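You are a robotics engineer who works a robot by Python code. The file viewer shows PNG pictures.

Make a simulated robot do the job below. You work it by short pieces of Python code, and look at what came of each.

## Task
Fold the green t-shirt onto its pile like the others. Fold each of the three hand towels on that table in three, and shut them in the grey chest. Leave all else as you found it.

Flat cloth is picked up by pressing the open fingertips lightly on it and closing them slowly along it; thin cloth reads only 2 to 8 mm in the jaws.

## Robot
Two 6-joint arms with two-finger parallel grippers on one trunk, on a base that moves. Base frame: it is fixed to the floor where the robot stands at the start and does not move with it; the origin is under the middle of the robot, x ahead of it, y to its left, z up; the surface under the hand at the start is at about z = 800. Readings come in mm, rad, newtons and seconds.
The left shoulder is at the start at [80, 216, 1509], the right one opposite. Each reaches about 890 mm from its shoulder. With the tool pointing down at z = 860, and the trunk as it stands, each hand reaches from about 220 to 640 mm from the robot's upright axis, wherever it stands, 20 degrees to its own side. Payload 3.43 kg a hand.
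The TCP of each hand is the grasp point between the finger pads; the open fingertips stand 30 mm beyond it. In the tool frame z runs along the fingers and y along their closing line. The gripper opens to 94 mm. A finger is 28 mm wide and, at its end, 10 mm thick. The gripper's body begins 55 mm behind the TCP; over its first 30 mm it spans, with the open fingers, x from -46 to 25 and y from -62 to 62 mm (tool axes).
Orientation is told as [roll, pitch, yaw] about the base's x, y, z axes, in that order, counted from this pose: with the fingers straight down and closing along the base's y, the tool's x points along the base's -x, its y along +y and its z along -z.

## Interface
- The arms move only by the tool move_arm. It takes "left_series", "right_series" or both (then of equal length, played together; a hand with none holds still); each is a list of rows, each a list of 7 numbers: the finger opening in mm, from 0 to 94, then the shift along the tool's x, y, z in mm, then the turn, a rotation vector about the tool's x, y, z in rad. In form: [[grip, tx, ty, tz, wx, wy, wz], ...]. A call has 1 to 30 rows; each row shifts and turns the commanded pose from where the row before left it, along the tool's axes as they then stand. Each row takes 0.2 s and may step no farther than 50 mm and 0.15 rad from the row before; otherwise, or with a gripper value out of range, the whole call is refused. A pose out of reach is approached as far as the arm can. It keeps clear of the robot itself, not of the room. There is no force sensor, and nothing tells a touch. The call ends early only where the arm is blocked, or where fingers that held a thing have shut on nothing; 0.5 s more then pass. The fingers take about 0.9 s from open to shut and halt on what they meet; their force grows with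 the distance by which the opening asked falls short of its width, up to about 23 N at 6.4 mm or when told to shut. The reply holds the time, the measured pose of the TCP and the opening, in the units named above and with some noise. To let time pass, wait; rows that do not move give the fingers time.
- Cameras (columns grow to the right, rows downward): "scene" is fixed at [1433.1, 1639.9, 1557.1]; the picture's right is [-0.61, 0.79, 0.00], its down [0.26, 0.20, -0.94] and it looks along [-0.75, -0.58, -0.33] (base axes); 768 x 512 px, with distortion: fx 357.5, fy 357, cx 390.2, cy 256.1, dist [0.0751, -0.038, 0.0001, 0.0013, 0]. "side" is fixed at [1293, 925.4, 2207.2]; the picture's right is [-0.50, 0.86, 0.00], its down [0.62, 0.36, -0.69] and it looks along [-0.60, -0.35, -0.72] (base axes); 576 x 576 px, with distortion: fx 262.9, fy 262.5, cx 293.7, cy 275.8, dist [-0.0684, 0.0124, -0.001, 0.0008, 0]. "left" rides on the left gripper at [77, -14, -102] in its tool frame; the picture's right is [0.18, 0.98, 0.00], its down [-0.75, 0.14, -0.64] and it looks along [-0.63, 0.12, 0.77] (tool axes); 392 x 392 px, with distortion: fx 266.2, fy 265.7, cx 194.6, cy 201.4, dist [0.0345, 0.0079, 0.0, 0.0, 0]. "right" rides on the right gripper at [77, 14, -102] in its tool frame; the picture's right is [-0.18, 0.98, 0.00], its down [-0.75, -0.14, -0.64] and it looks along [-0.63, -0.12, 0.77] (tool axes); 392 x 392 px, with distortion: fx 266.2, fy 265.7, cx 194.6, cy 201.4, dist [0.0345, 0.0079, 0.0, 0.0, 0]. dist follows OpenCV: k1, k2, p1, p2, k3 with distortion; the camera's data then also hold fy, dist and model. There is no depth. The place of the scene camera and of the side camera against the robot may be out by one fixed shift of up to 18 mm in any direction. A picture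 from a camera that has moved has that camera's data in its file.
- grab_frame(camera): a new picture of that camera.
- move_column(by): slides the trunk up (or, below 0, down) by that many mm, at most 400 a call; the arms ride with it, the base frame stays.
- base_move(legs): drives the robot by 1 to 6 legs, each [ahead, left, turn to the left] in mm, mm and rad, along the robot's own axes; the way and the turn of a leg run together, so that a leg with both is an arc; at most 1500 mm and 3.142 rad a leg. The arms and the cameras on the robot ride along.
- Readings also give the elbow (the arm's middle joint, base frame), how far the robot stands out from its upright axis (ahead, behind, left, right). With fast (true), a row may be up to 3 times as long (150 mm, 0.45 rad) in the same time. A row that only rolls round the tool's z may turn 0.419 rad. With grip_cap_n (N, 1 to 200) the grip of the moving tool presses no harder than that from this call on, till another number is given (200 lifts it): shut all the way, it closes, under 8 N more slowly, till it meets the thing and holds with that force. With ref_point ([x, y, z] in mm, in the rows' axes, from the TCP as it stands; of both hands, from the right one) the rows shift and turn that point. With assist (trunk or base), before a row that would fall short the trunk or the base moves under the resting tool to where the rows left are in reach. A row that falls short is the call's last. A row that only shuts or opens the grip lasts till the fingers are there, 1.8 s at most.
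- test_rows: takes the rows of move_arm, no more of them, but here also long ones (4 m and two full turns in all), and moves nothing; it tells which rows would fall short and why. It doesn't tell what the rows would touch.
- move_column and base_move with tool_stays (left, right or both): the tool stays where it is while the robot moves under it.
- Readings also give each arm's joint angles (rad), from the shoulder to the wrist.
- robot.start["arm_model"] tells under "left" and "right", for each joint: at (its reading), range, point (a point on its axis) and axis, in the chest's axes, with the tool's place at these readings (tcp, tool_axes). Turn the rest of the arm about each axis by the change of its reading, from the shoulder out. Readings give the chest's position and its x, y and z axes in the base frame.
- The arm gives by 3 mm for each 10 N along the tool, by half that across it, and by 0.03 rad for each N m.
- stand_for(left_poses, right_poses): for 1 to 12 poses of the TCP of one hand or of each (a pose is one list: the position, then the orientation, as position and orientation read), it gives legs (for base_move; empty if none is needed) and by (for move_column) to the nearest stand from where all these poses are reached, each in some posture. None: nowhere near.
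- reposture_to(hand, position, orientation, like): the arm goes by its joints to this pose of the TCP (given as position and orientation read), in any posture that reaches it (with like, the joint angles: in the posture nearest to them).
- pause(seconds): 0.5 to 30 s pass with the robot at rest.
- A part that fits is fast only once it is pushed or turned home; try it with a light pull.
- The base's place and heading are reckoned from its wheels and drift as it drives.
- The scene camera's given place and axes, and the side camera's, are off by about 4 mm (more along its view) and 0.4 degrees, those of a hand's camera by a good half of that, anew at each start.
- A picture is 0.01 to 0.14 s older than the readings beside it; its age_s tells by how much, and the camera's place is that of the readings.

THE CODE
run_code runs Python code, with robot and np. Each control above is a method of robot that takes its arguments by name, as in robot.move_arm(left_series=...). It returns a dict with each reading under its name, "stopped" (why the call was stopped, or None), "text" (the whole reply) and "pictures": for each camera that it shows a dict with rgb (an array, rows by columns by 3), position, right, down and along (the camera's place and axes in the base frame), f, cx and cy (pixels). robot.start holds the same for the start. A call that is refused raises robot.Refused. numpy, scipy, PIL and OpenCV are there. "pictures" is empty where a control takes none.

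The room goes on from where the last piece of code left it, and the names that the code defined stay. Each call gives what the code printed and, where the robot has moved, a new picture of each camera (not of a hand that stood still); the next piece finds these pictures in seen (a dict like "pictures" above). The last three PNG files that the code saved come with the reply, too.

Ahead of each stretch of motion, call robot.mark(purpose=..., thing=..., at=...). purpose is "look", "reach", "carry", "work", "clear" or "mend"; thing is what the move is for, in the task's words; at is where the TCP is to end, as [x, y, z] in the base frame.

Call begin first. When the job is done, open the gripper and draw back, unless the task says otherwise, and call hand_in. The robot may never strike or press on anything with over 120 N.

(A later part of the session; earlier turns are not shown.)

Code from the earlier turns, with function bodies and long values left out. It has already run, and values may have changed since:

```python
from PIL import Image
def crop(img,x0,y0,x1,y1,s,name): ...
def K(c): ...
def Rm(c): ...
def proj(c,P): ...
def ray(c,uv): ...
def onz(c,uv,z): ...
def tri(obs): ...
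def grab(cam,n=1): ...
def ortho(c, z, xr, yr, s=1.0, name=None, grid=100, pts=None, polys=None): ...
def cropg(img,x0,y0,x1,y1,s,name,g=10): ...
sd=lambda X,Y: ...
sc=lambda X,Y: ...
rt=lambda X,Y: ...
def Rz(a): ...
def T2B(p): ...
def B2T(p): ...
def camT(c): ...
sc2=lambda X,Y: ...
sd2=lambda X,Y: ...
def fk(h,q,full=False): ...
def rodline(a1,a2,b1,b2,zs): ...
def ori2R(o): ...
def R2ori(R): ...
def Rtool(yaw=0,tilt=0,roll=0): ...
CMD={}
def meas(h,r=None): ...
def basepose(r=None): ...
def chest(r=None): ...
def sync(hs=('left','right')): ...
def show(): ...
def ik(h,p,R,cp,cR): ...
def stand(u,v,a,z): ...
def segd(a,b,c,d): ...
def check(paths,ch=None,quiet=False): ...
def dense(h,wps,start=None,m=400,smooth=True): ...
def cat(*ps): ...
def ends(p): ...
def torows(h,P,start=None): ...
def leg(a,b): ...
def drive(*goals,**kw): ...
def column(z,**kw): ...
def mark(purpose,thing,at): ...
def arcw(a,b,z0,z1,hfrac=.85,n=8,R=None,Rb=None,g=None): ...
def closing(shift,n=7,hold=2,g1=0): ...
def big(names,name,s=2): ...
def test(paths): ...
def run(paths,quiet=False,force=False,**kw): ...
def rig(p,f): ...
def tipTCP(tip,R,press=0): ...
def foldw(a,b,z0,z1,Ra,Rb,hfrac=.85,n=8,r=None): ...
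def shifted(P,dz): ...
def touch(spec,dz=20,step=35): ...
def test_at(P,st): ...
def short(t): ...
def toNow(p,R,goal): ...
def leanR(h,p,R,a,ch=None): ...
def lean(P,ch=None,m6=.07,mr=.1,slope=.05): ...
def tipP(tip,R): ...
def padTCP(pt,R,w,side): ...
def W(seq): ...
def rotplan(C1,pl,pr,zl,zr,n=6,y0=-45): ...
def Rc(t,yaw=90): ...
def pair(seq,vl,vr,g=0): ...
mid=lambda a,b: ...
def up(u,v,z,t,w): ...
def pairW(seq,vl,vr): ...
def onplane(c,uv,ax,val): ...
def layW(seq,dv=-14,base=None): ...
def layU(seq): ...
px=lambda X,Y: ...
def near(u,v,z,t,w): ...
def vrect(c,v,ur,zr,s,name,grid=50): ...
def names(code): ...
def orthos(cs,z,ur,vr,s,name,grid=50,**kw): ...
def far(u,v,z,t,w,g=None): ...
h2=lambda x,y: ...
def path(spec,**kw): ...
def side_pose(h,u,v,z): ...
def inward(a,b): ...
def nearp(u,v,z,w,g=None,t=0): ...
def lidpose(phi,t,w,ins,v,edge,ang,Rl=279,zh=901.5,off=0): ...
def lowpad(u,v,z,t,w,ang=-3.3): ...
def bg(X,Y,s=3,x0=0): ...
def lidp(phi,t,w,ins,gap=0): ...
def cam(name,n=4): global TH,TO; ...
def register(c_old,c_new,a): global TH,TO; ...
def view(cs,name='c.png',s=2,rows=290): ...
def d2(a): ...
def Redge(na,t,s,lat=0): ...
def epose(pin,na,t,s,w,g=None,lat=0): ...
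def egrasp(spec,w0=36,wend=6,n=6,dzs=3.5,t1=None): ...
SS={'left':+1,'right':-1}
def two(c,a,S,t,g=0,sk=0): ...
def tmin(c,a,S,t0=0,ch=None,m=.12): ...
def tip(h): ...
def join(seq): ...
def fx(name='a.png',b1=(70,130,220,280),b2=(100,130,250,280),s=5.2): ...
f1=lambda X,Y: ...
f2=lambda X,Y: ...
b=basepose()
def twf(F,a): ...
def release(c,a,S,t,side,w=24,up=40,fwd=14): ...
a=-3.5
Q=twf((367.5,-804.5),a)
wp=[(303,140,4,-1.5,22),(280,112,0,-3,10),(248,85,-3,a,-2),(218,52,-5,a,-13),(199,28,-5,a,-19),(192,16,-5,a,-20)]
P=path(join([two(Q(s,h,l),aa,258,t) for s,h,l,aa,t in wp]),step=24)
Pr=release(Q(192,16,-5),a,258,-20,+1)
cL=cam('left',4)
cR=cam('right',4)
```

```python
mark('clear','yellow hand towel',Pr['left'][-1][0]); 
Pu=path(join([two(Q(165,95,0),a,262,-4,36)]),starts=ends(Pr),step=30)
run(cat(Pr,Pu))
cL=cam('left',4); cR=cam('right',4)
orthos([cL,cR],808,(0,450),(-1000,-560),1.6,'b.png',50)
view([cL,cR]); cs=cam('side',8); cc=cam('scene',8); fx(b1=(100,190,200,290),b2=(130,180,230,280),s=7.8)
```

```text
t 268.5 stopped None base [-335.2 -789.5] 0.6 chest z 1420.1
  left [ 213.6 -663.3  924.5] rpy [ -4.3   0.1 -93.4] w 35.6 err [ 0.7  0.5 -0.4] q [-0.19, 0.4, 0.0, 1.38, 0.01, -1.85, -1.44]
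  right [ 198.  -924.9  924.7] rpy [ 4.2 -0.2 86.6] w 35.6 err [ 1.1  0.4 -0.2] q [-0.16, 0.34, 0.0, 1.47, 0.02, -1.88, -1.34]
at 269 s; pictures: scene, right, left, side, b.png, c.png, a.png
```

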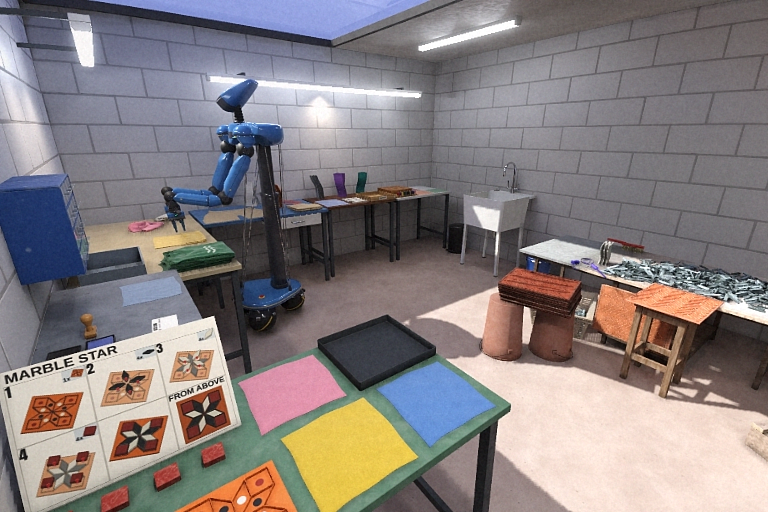

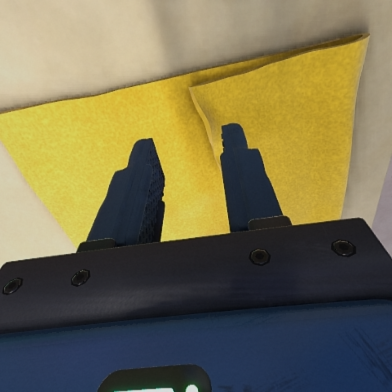

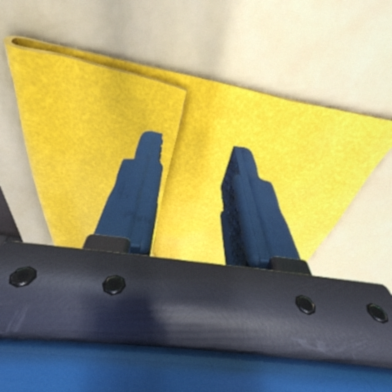

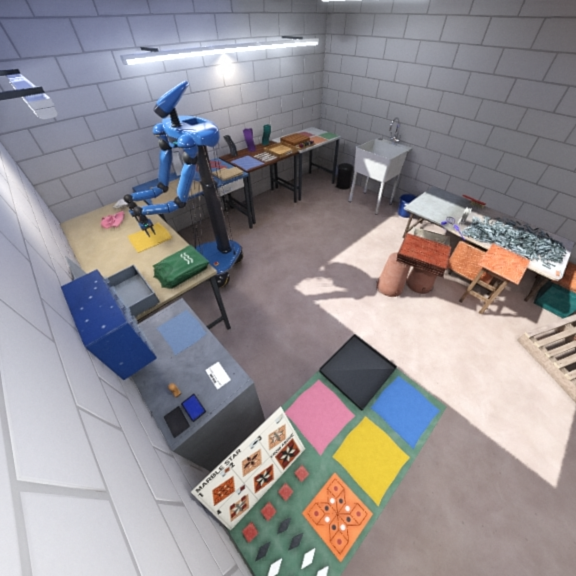

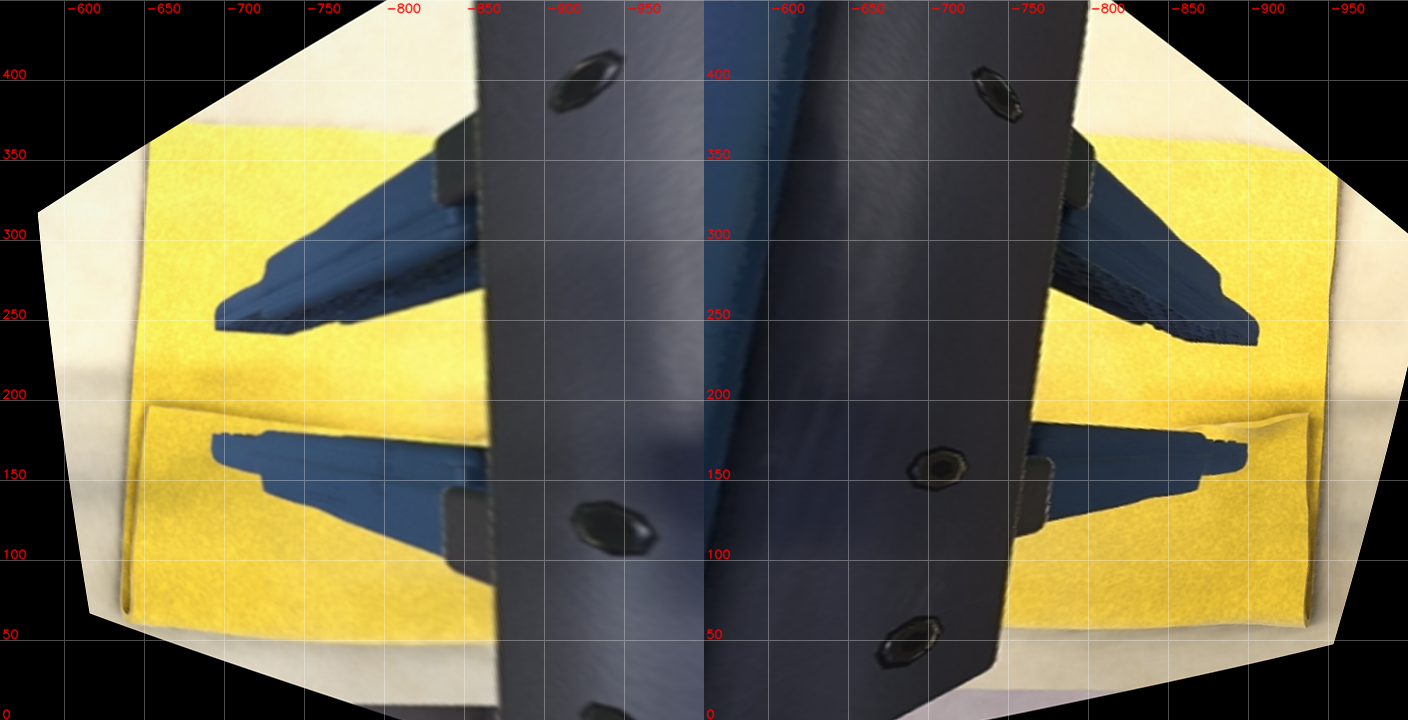

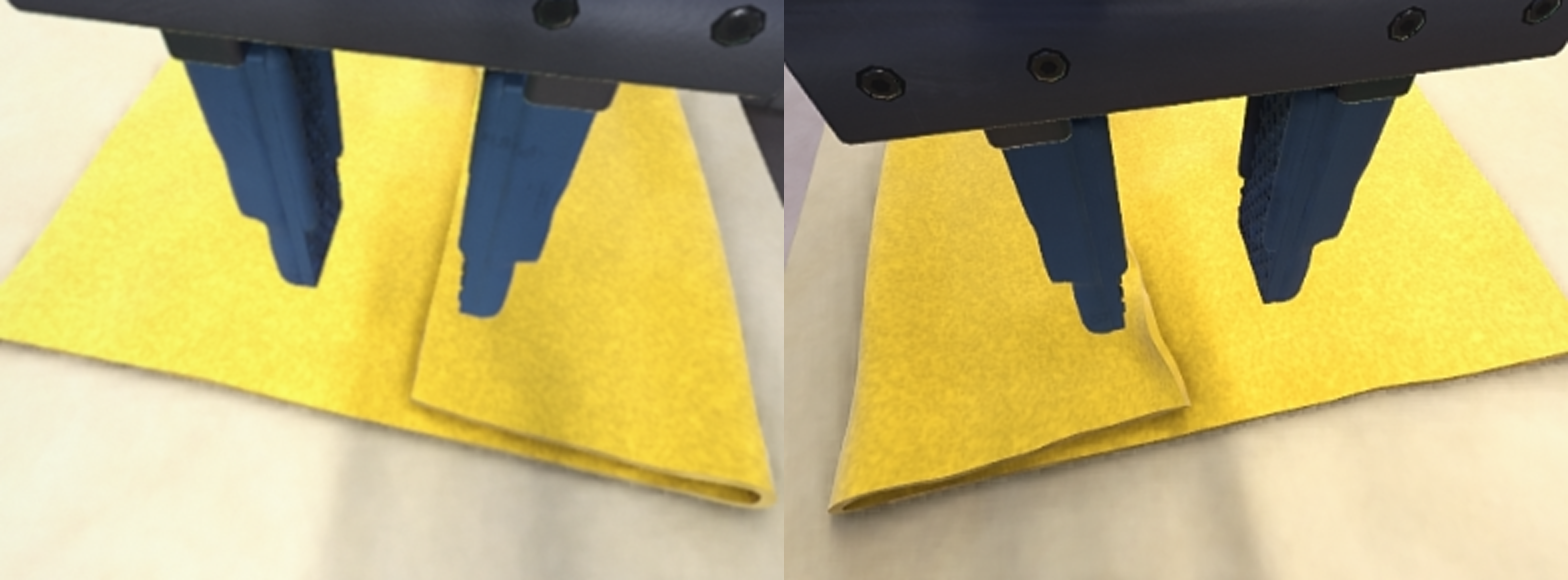

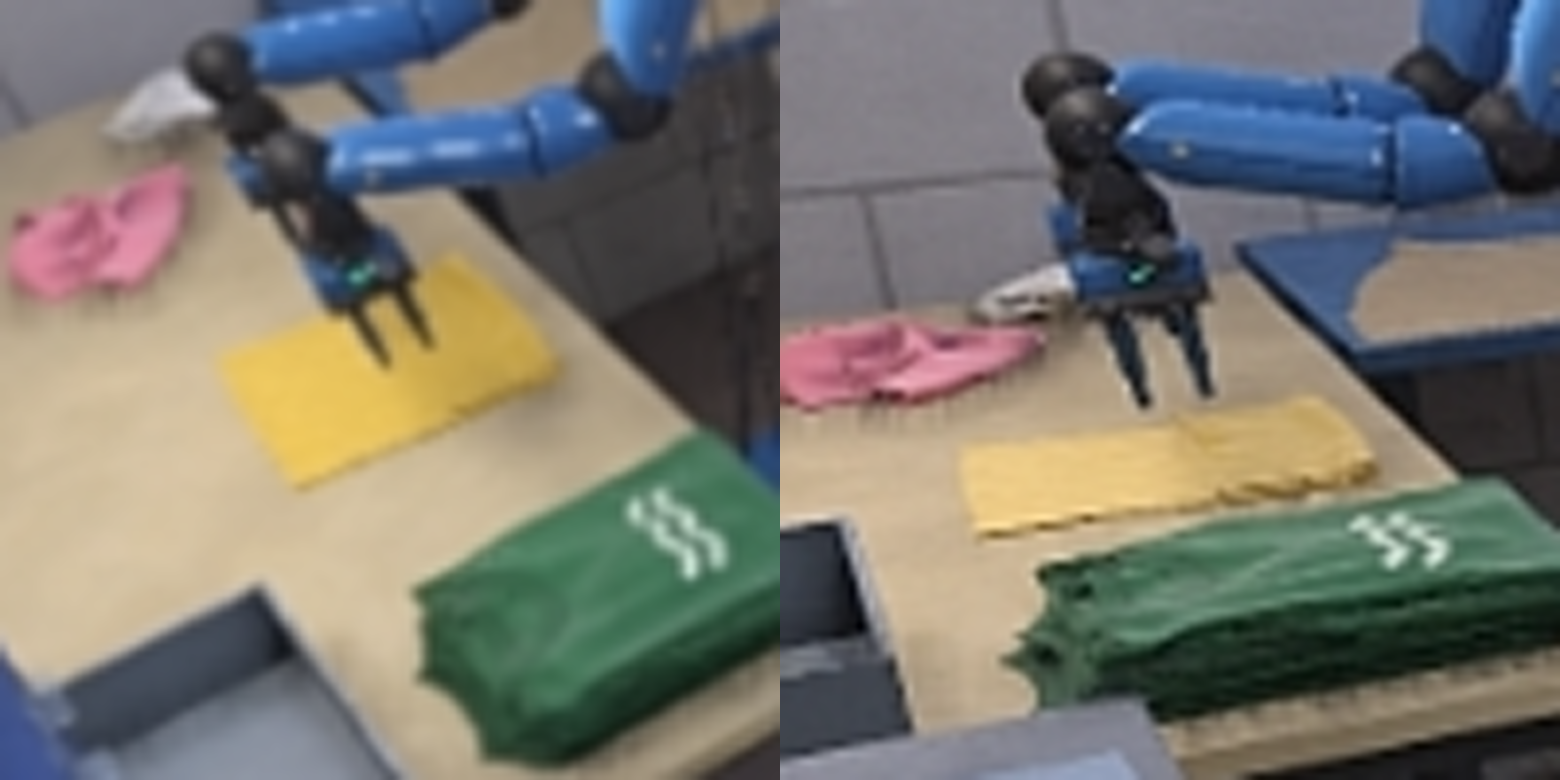

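```python
mark('reach','yellow hand towel',(360,-672,832))
drive((-198,-797,0)); sync()
cL=cam('left',4); cR=cam('right',4)
ortho(cL,804,(200,440),(-790,-590),3,'a.png',25); ortho(cR,804,(200,440),(-1020,-820),3,'b.png',25)
def hs(name='b.png'): Image.fromarray(np.hstack([np.array(Image.open('a.png')),np.array(Image.open('b.png'))])).save(name)
hs()
view([cL,cR])
```

```text
t 271.1 stopped None base [-197.3 -798.3] -1.0 chest z 1420.2
  left [ 353.  -680.8  924.4] rpy [ -3.9  -0.1 -94.3] w 35.6 err [0. 0. 0.] q [-0.19, 0.39, 0.0, 1.39, 0.01, -1.85, -1.44]
  right [ 333.1 -941.9  924.5] rpy [ 4.   0.  85.7] w 35.6 err [0. 0. 0.] q [-0.16, 0.34, 0.0, 1.47, 0.02, -1.88, -1.34]
at 271 s; pictures: scene, right, left, side, a.png, b.png, c.png
```

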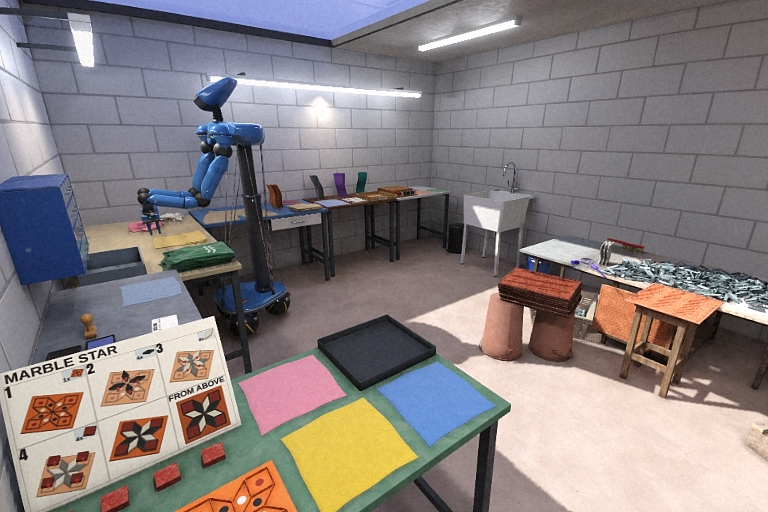

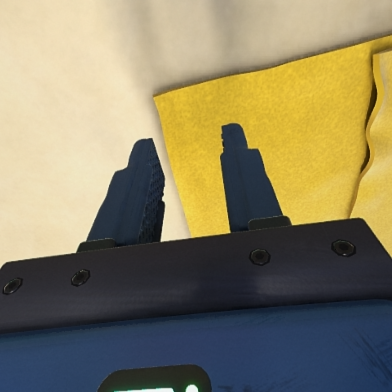

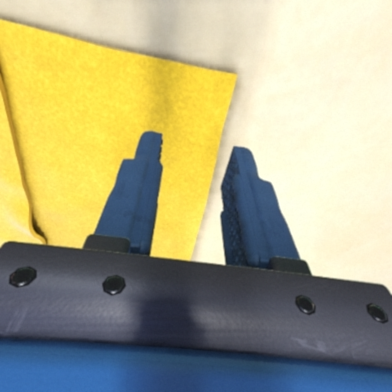

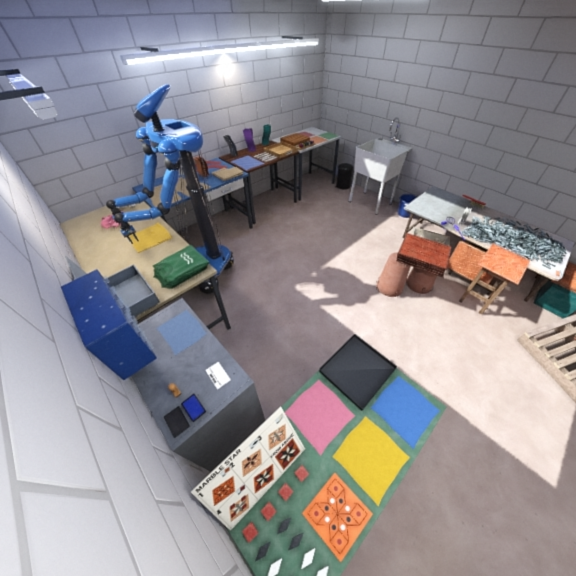

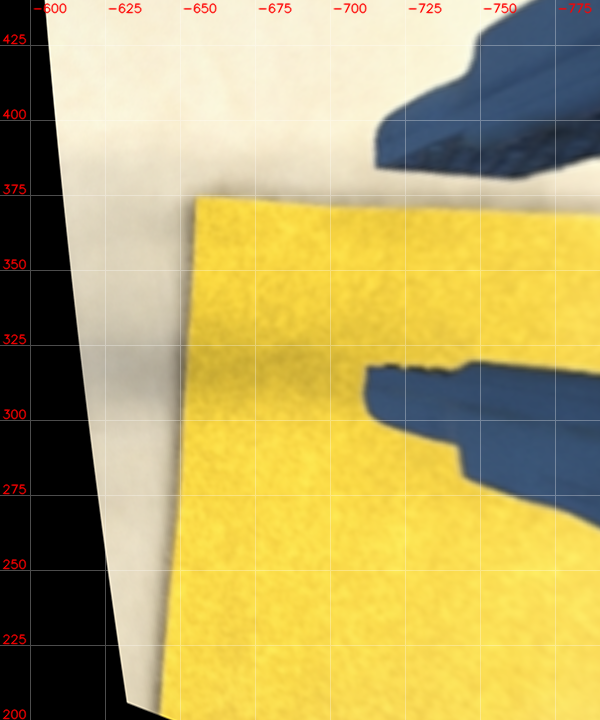

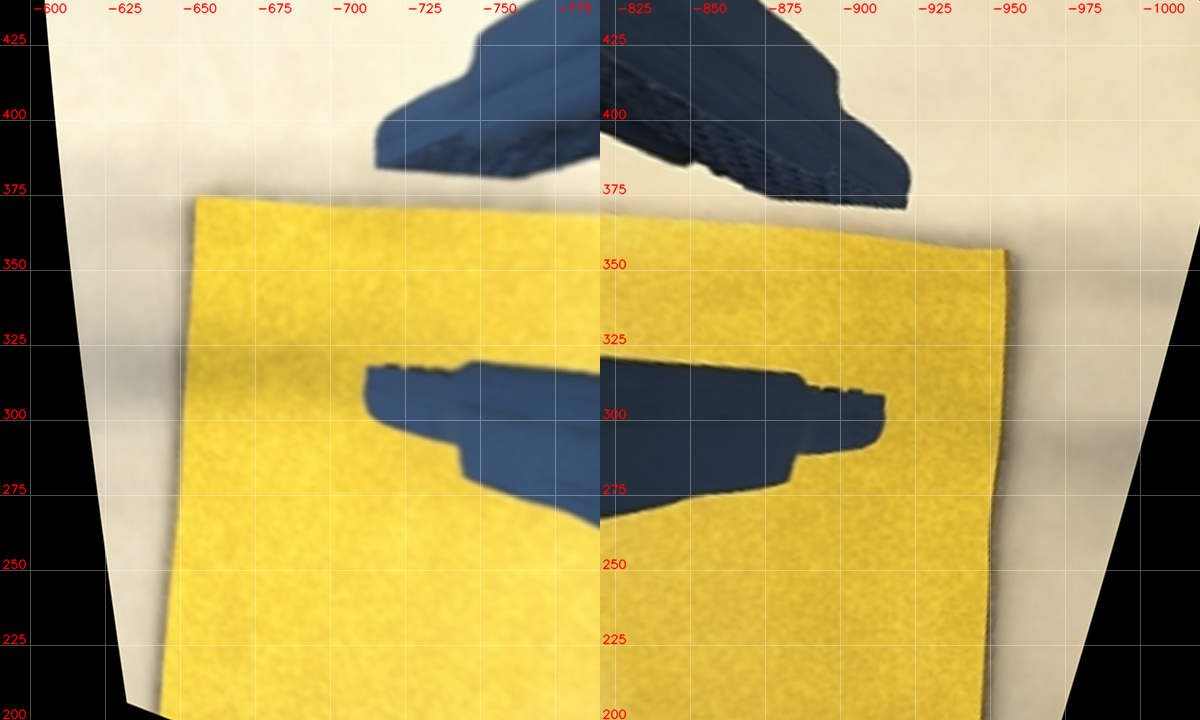

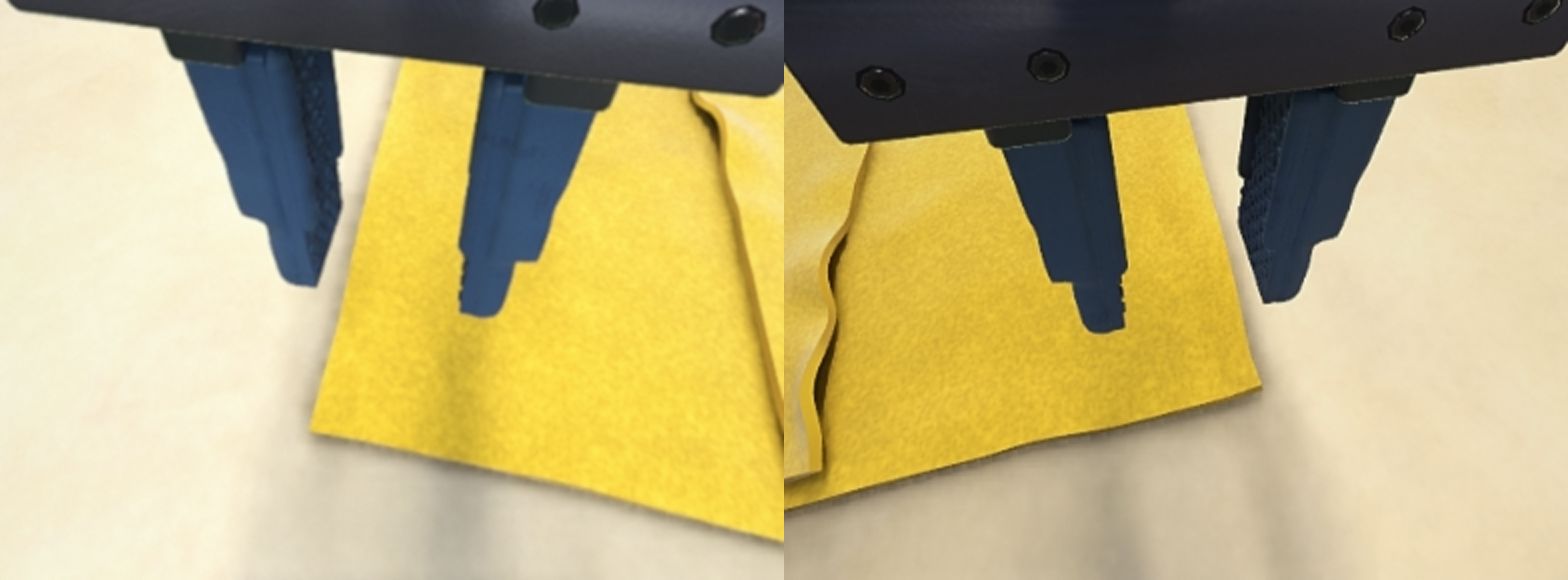

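```python
CLf=np.array([374.5,-655,0.]); CRf=np.array([356.5,-955,0.]); a=-3.4
spec={'left':(CLf-23*d2(a+90)-25*d2(a)+[0,0,802.5],180+a,-1),'right':(CRf+23*d2(a+90)-24*d2(a)+[0,0,802.5],180+a,+1)}
Pa,Pc=egrasp(spec)
print(short(test(cat(Pa,Pc))),check(cat(Pa,Pc),quiet=True),len(Pa['left']))
run(Pa,quiet=True); mark('work','yellow hand towel',(70,-660,850)); run(Pc)
big(['left','right'],'c.png')
```

```text
ok {'left': 0.2, 'right': 0.17, 'gap': np.float64(254.52836390904832)} 8
t 275.0 stopped None base [-197.5 -798.3] -1.0 chest z 1420.2
  left [ 356.7 -677.1  833.5] rpy [-12.7  -0.2 -93.5] w 3.6 err [-1.  -0.   2.4] q [-0.17, 0.55, 0.0, 0.82, 0.03, -1.6, -1.45]
  right [ 342.8 -930.5  832.9] rpy [12.4  0.  86.6] w 7.3 err [-0.6  0.7  1.8] q [-0.17, 0.5, 0.0, 0.91, 0.05, -1.62, -1.36]
at 275 s; pictures: scene, right, left, side, c.png
```

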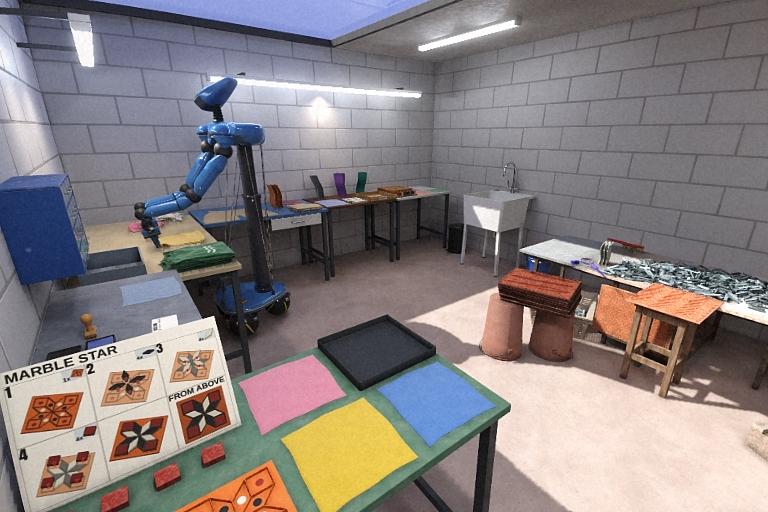

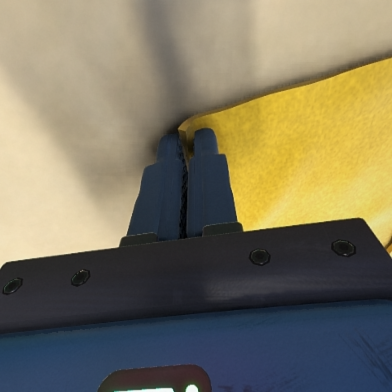

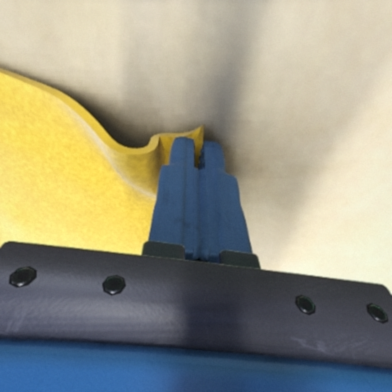

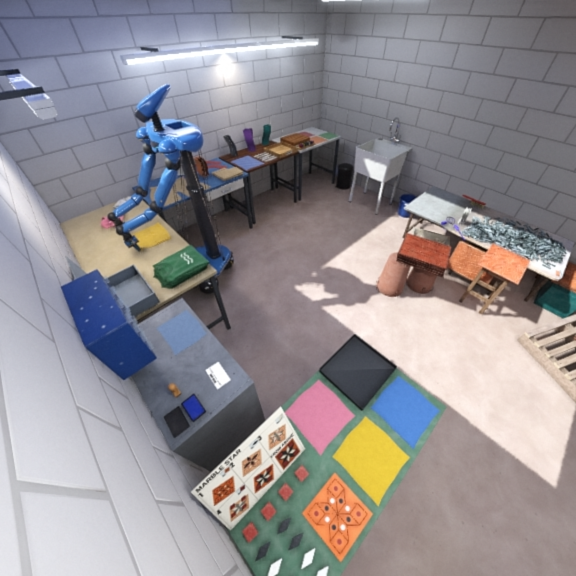

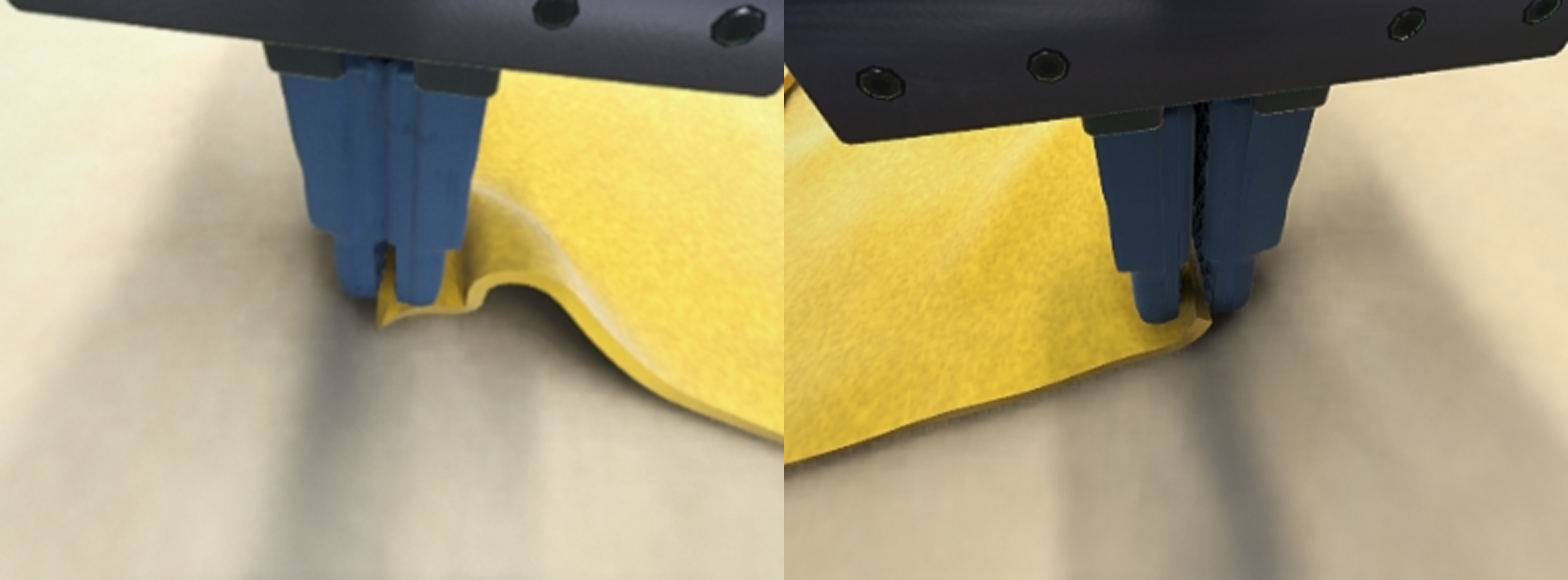

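```python
def foldarc(starts,endsp,a,t0,t1,hf=.78,n=7,g=0):
    out={}
    for h in starts:
        A=np.array(starts[h],float); B=np.array(endsp[h],float); r=np.linalg.norm((B-A)[:2])/2; L=[]
        for i in range(1,n+1):
            f=i/n; s=.45*f+.55*(1-np.cos(np.pi*f))/2
            p=A+(B-A)*s+[0,0,np.sin(np.pi*f)**.9*hf*r]; R=Redge(a,t0+(t1-t0)*min(1,f*1.25),SS[h]); L.append((p-30*R[:,2],R,g))
        out[h]=L
    return out
st={h:tip(h) for h in SS}
en={'left':np.r_[(st['left']-d2(a)*(st['left'][0]-75))[:2],826],'right':np.r_[(st['right']-d2(a)*(st['right'][0]-78))[:2],826]}
P=path(foldarc(st,en,a,-12,24),step=28)
print(st,en,short(test(P)),check(P,quiet=True),len(P['left']))
run(P)
cL=cam('left',4); cR=cam('right',4)
orthos([cL,cR],815,(0,350),(-1000,-560),1.7,'b.png',50)
view([cL,cR]); cs=cam('side',8); cc=cam('scene',8); fx(b1=(100,190,200,290),b2=(130,180,230,280),s=7.8)
```

```text
{'left': array([ 351.1, -676.7,  801.8]), 'right': array([ 336.8, -930.8,  801.8])} {'left': array([  75.5, -660.3,  826. ]), 'right': array([  78.5, -915.4,  826. ])} ok {'left': 0.14, 'right': 0.15, 'gap': np.float64(254.54311597669374)} 15
t 278.6 stopped None base [-197.4 -798.4] -1.0 chest z 1420.2
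  left [  62.5 -659.5  853.8] rpy [ 23.9  -0.3 -93.5] w 3.3 err [-0.8  0.1  0.4] q [-0.63, -0.66, 0.0, 2.13, -0.25, -1.12, -0.92]
  right [  65.3 -914.4  853.3] rpy [-24.   -0.2  86.4] w 2.6 err [-1.   0.3 -0.1] q [-0.8, -0.58, 0.0, 2.09, -0.33, -1.24, -0.65]
at 279 s; pictures: scene, right, left, side, b.png, c.png, a.png
```

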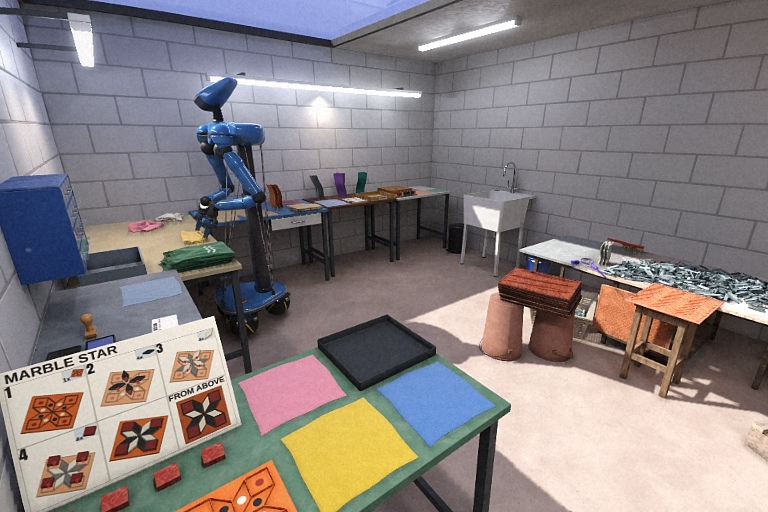

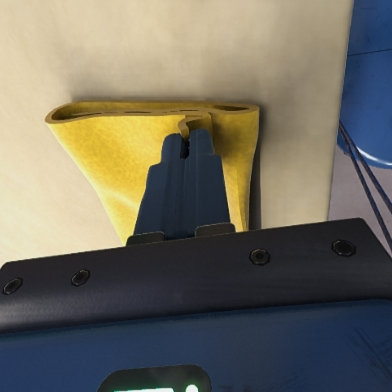

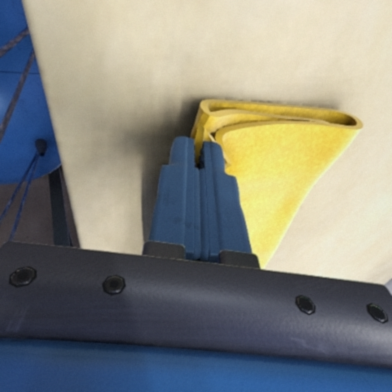

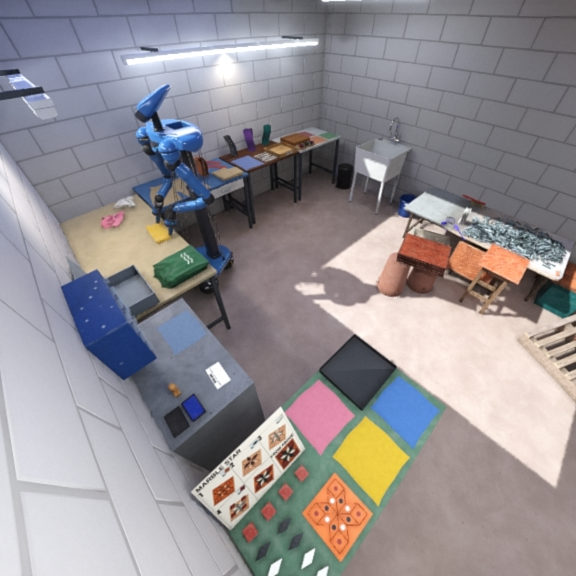

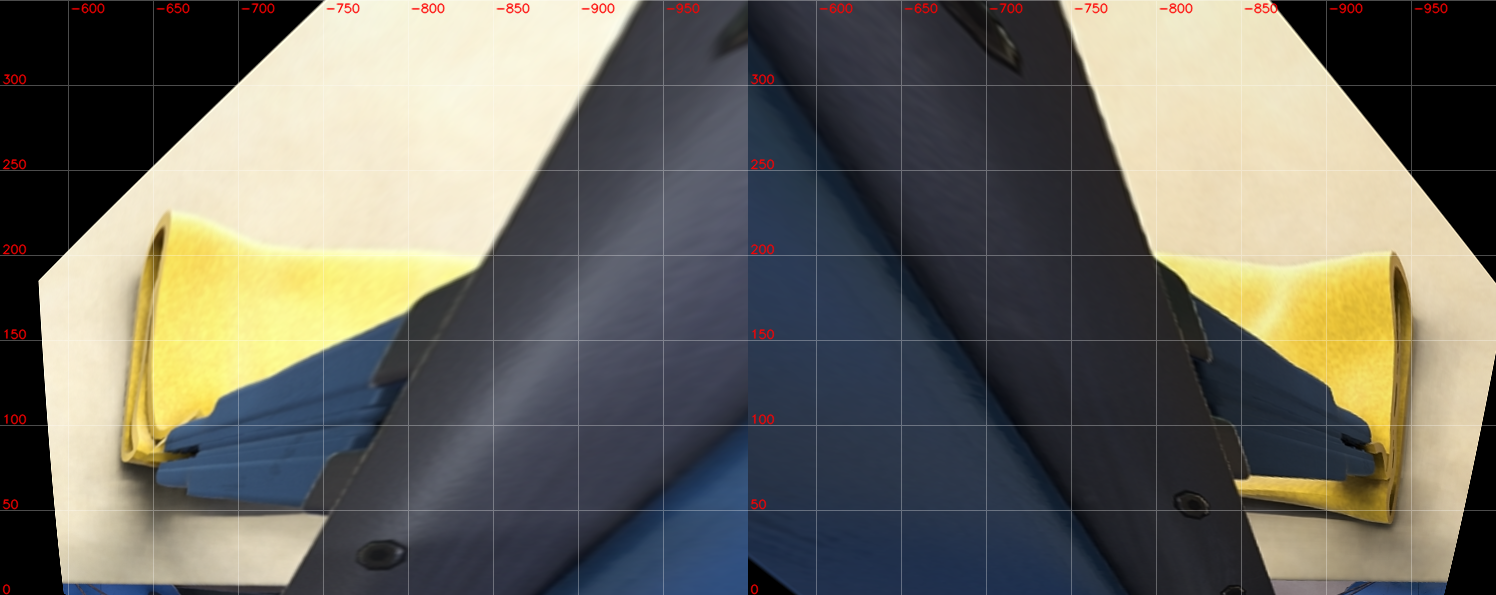

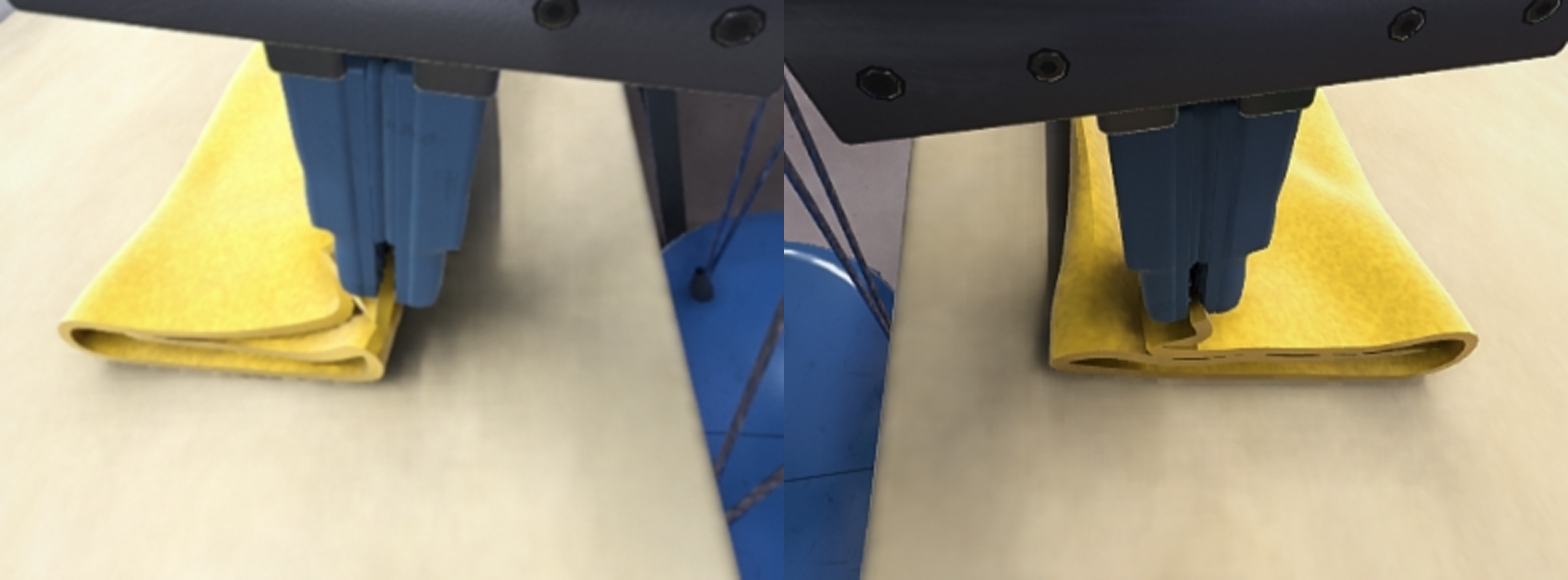

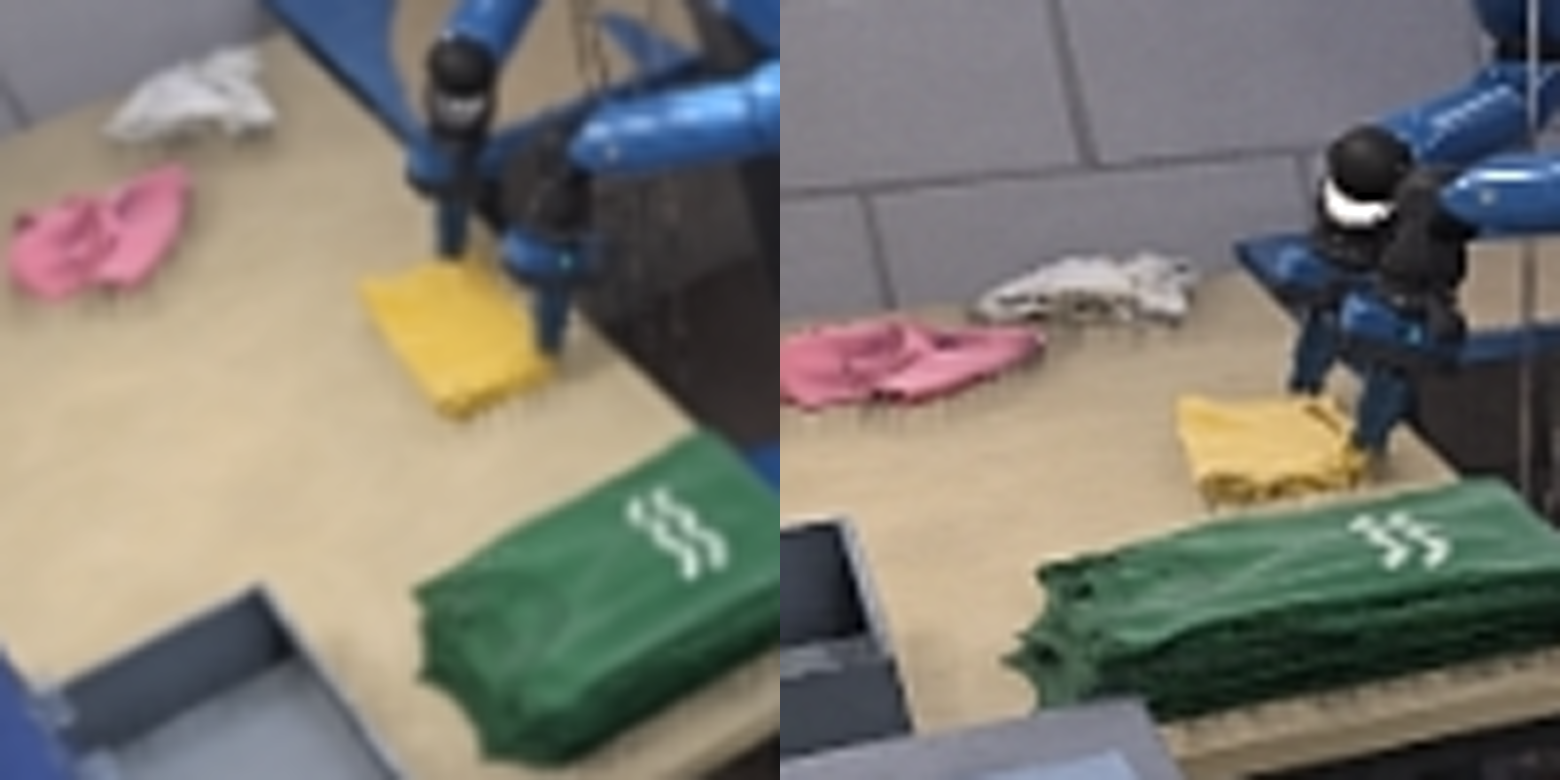

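```python
def release2(tips,a,t,side,w=24,up=45,fwd=14):
    O={h:[] for h in tips}; U={}
    for h in tips:
        pt=np.array(tips[h],float)-side*2.5*d2(a)
        def ps(p,t,w,g):
            R=Redge(a,t,SS[h]); return (p-30*R[:,2]+side*SS[h]*R[:,1]*w/2,R,g)
        O[h]=[ps(pt+[0,0,1],t*.85,8,14),ps(pt+[0,0,3],t*.7,17,w),ps(pt+[0,0,4],t*.6,w,w)]
        U[h]=[ps(pt+side*fwd*.6*d2(a)+[0,0,9],t*.5,w,w),ps(pt+side*fwd*d2(a)+[0,0,up],t*.3,w,w+6)]
    return cat(O,path(U,starts=ends(O),step=22))
en2={'left':en['left']+[2,0,0],'right':en['right']+[-6,0,0]}
P0={h:[(en2[h]-30*CMD[h][1][:,2],CMD[h][1],0)] for h in SS}
Pr=release2(en2,a,24,-1,up=50,fwd=10)
P=cat(P0,Pr); print(short(test(P)),check(P,quiet=True))
mark('clear','yellow hand towel',Pr['left'][-1][0]); run(P)
cL=cam('left',4); cR=cam('right',4)
orthos([cL,cR],815,(0,350),(-1000,-560),1.7,'b.png',50)
view([cL,cR]); cs=cam('side',8); cc=cam('scene',8); fx(b1=(100,190,200,290),b2=(130,180,230,280),s=7.8)
```

```text
ok {'left': 0.28, 'right': 0.3, 'gap': np.float64(255.20182380978508)}
t 280.7 stopped None base [-197.4 -798.4] -1.0 chest z 1420.2
  left [  53.9 -658.8  904.6] rpy [  7.3  -0.1 -93.5] w 29.0 err [-0.5  0.1  0.3] q [-0.47, -0.55, 0.0, 2.29, -0.05, -1.62, -1.16]
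  right [  48.9 -913.7  904.7] rpy [-7.1 -0.1 86.7] w 28.7 err [-0.5  0.3  0.4] q [-0.62, -0.5, 0.0, 2.26, -0.08, -1.66, -0.91]
at 281 s; pictures: scene, right, left, side, b.png, c.png, a.png
```

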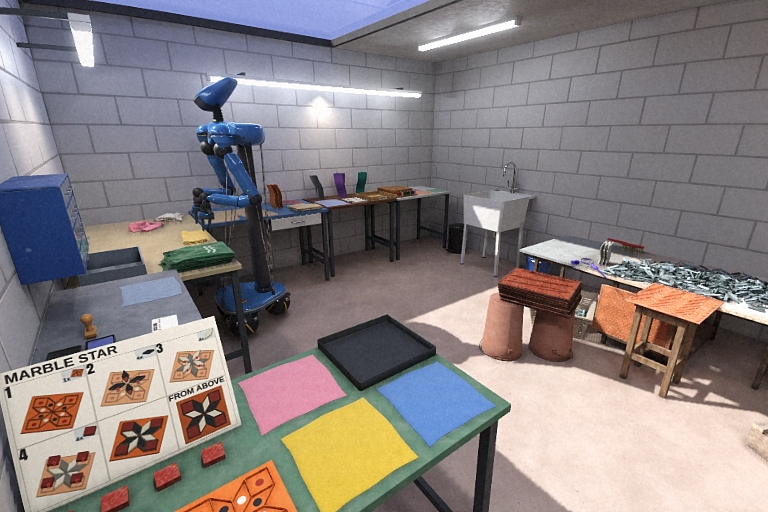

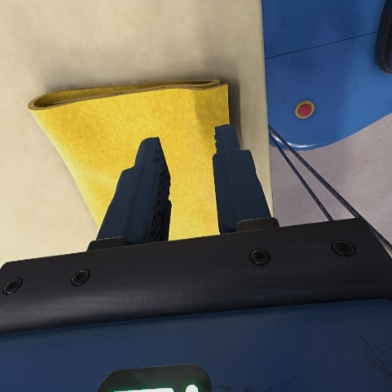

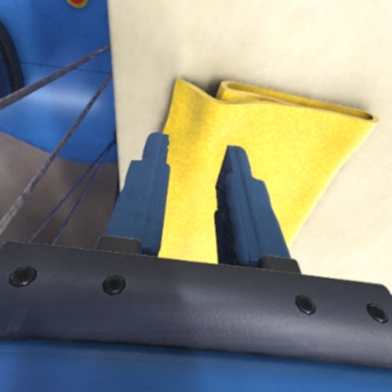

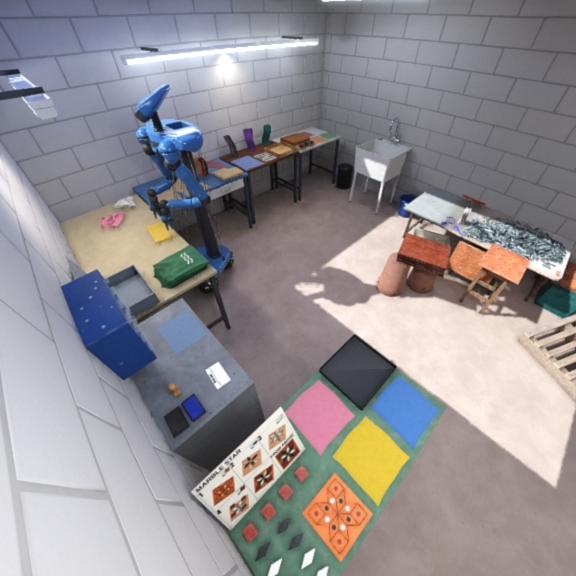

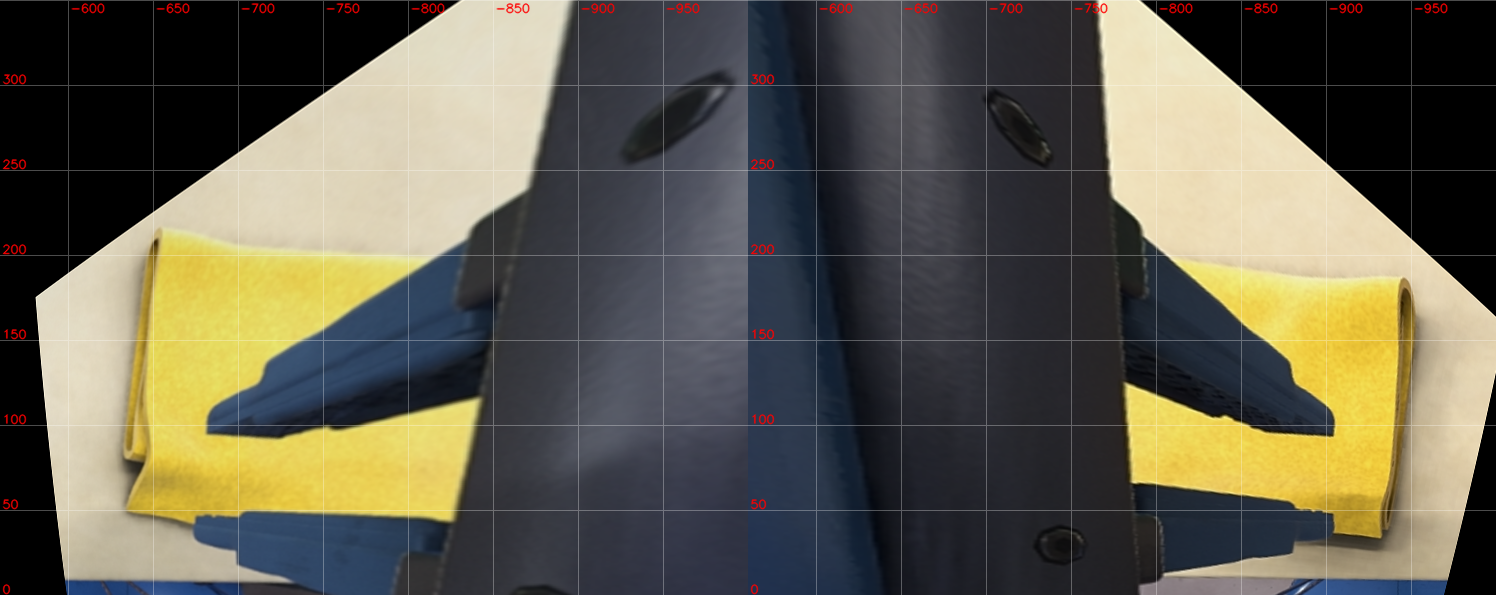

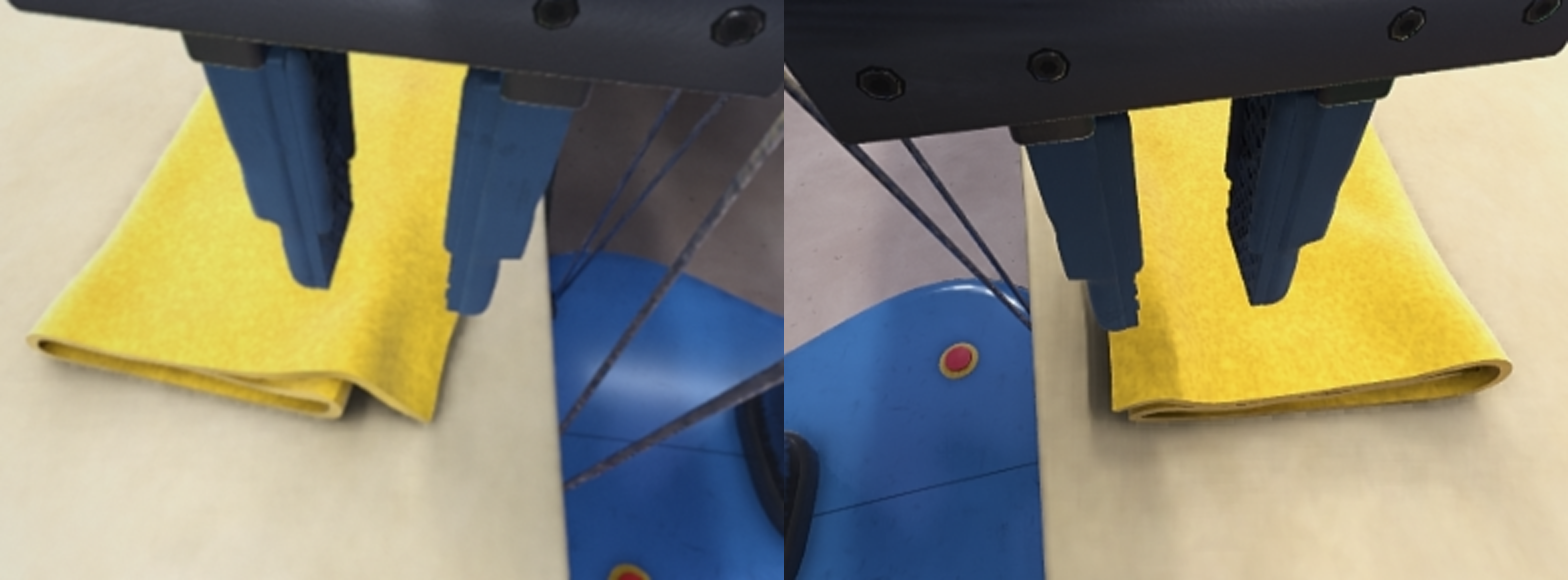

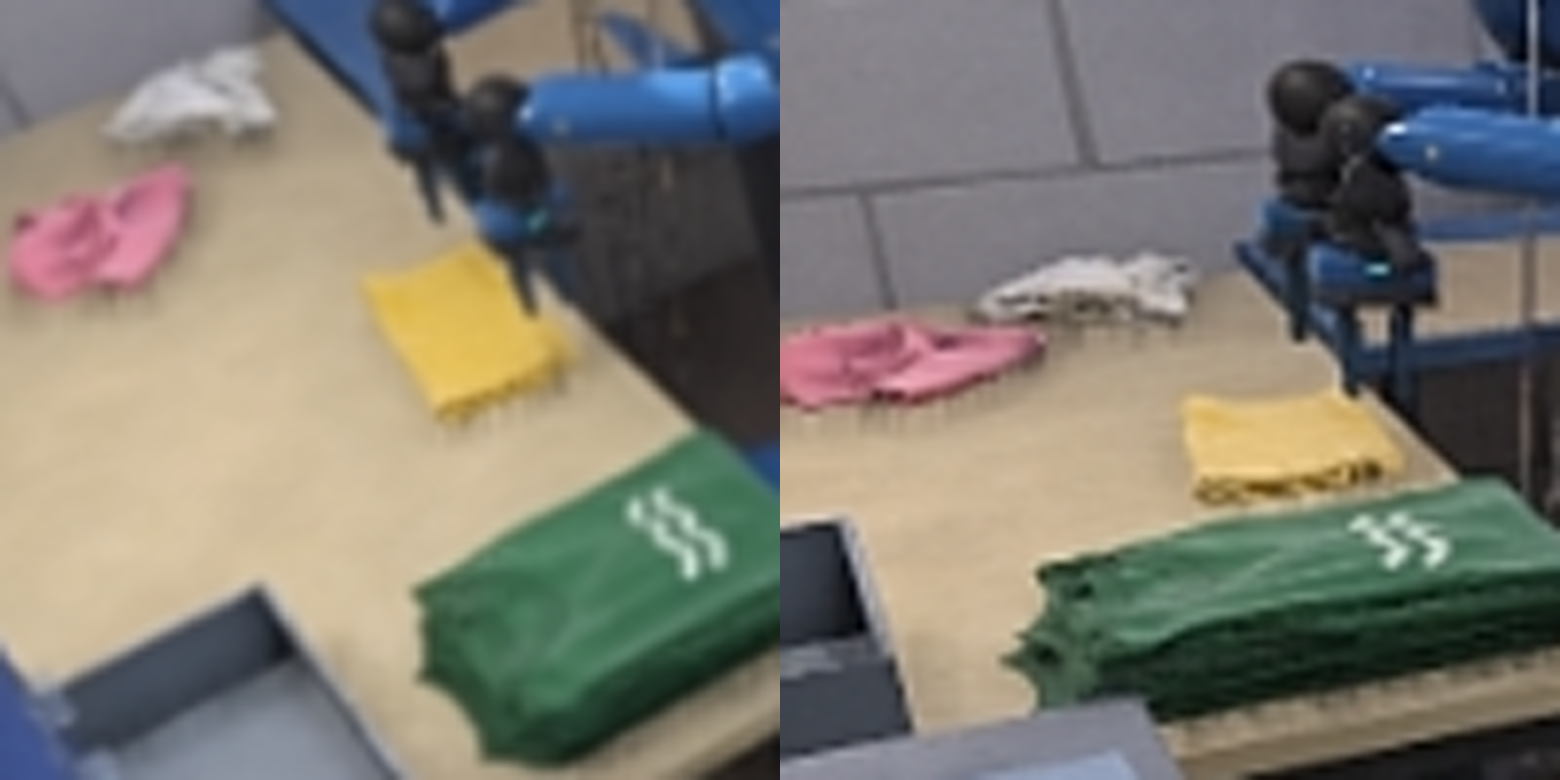

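```python
def egrasp2(spec,w0=46,wend=12,n=6,dzs=12.5,lat=0,hov=25):
    tt=lambda w:np.degrees(np.arcsin(dzs/(w+10)))
    Pa=path({h:[epose(np.array(p)+[0,0,hov],na,tt(w0),s,w0,lat=lat)] for h,(p,na,s) in spec.items()},step=35)
    Pb=path({h:[epose(p,na,tt(w0),s,w0,lat=lat)] for h,(p,na,s) in spec.items()},step=9,starts=ends(Pa))
    Pc={h:[] for h in spec}
    for h,(p,na,s) in spec.items():
        for i in range(1,n+3):
            g=w0*(1-min(i/n,1)); wm=max(w0*(1-np.clip((i-.5)/n,0,1)),wend)
            Pc[h].append(epose(p,na,tt(wm),s,wm,g,lat=lat))
    return Pa,Pb,Pc
R_=Redge(-94,13,-1,lat=-8); print(R_.round(2))
pin=np.array([140,-675,813.5])
Ph=path({'left':[epose(pin+[0,0,55],-94,13,-1,46,lat=-6)],'right':[(np.array([130,-1085,985.]),Rtool(-20,12,0),40)]},step=35)
print(short(test(Ph)),check(Ph,quiet=True),len(Ph['left']))
```

```text
[[-1.   0.1  0.1]
 [ 0.   1.  -0.2]
 [-0.1 -0.2 -1. ]]
ok {'left': 0.29, 'right': 0.14, 'gap': np.float64(261.6392897016569)} 16
at 281 s; pictures: scene, side
```

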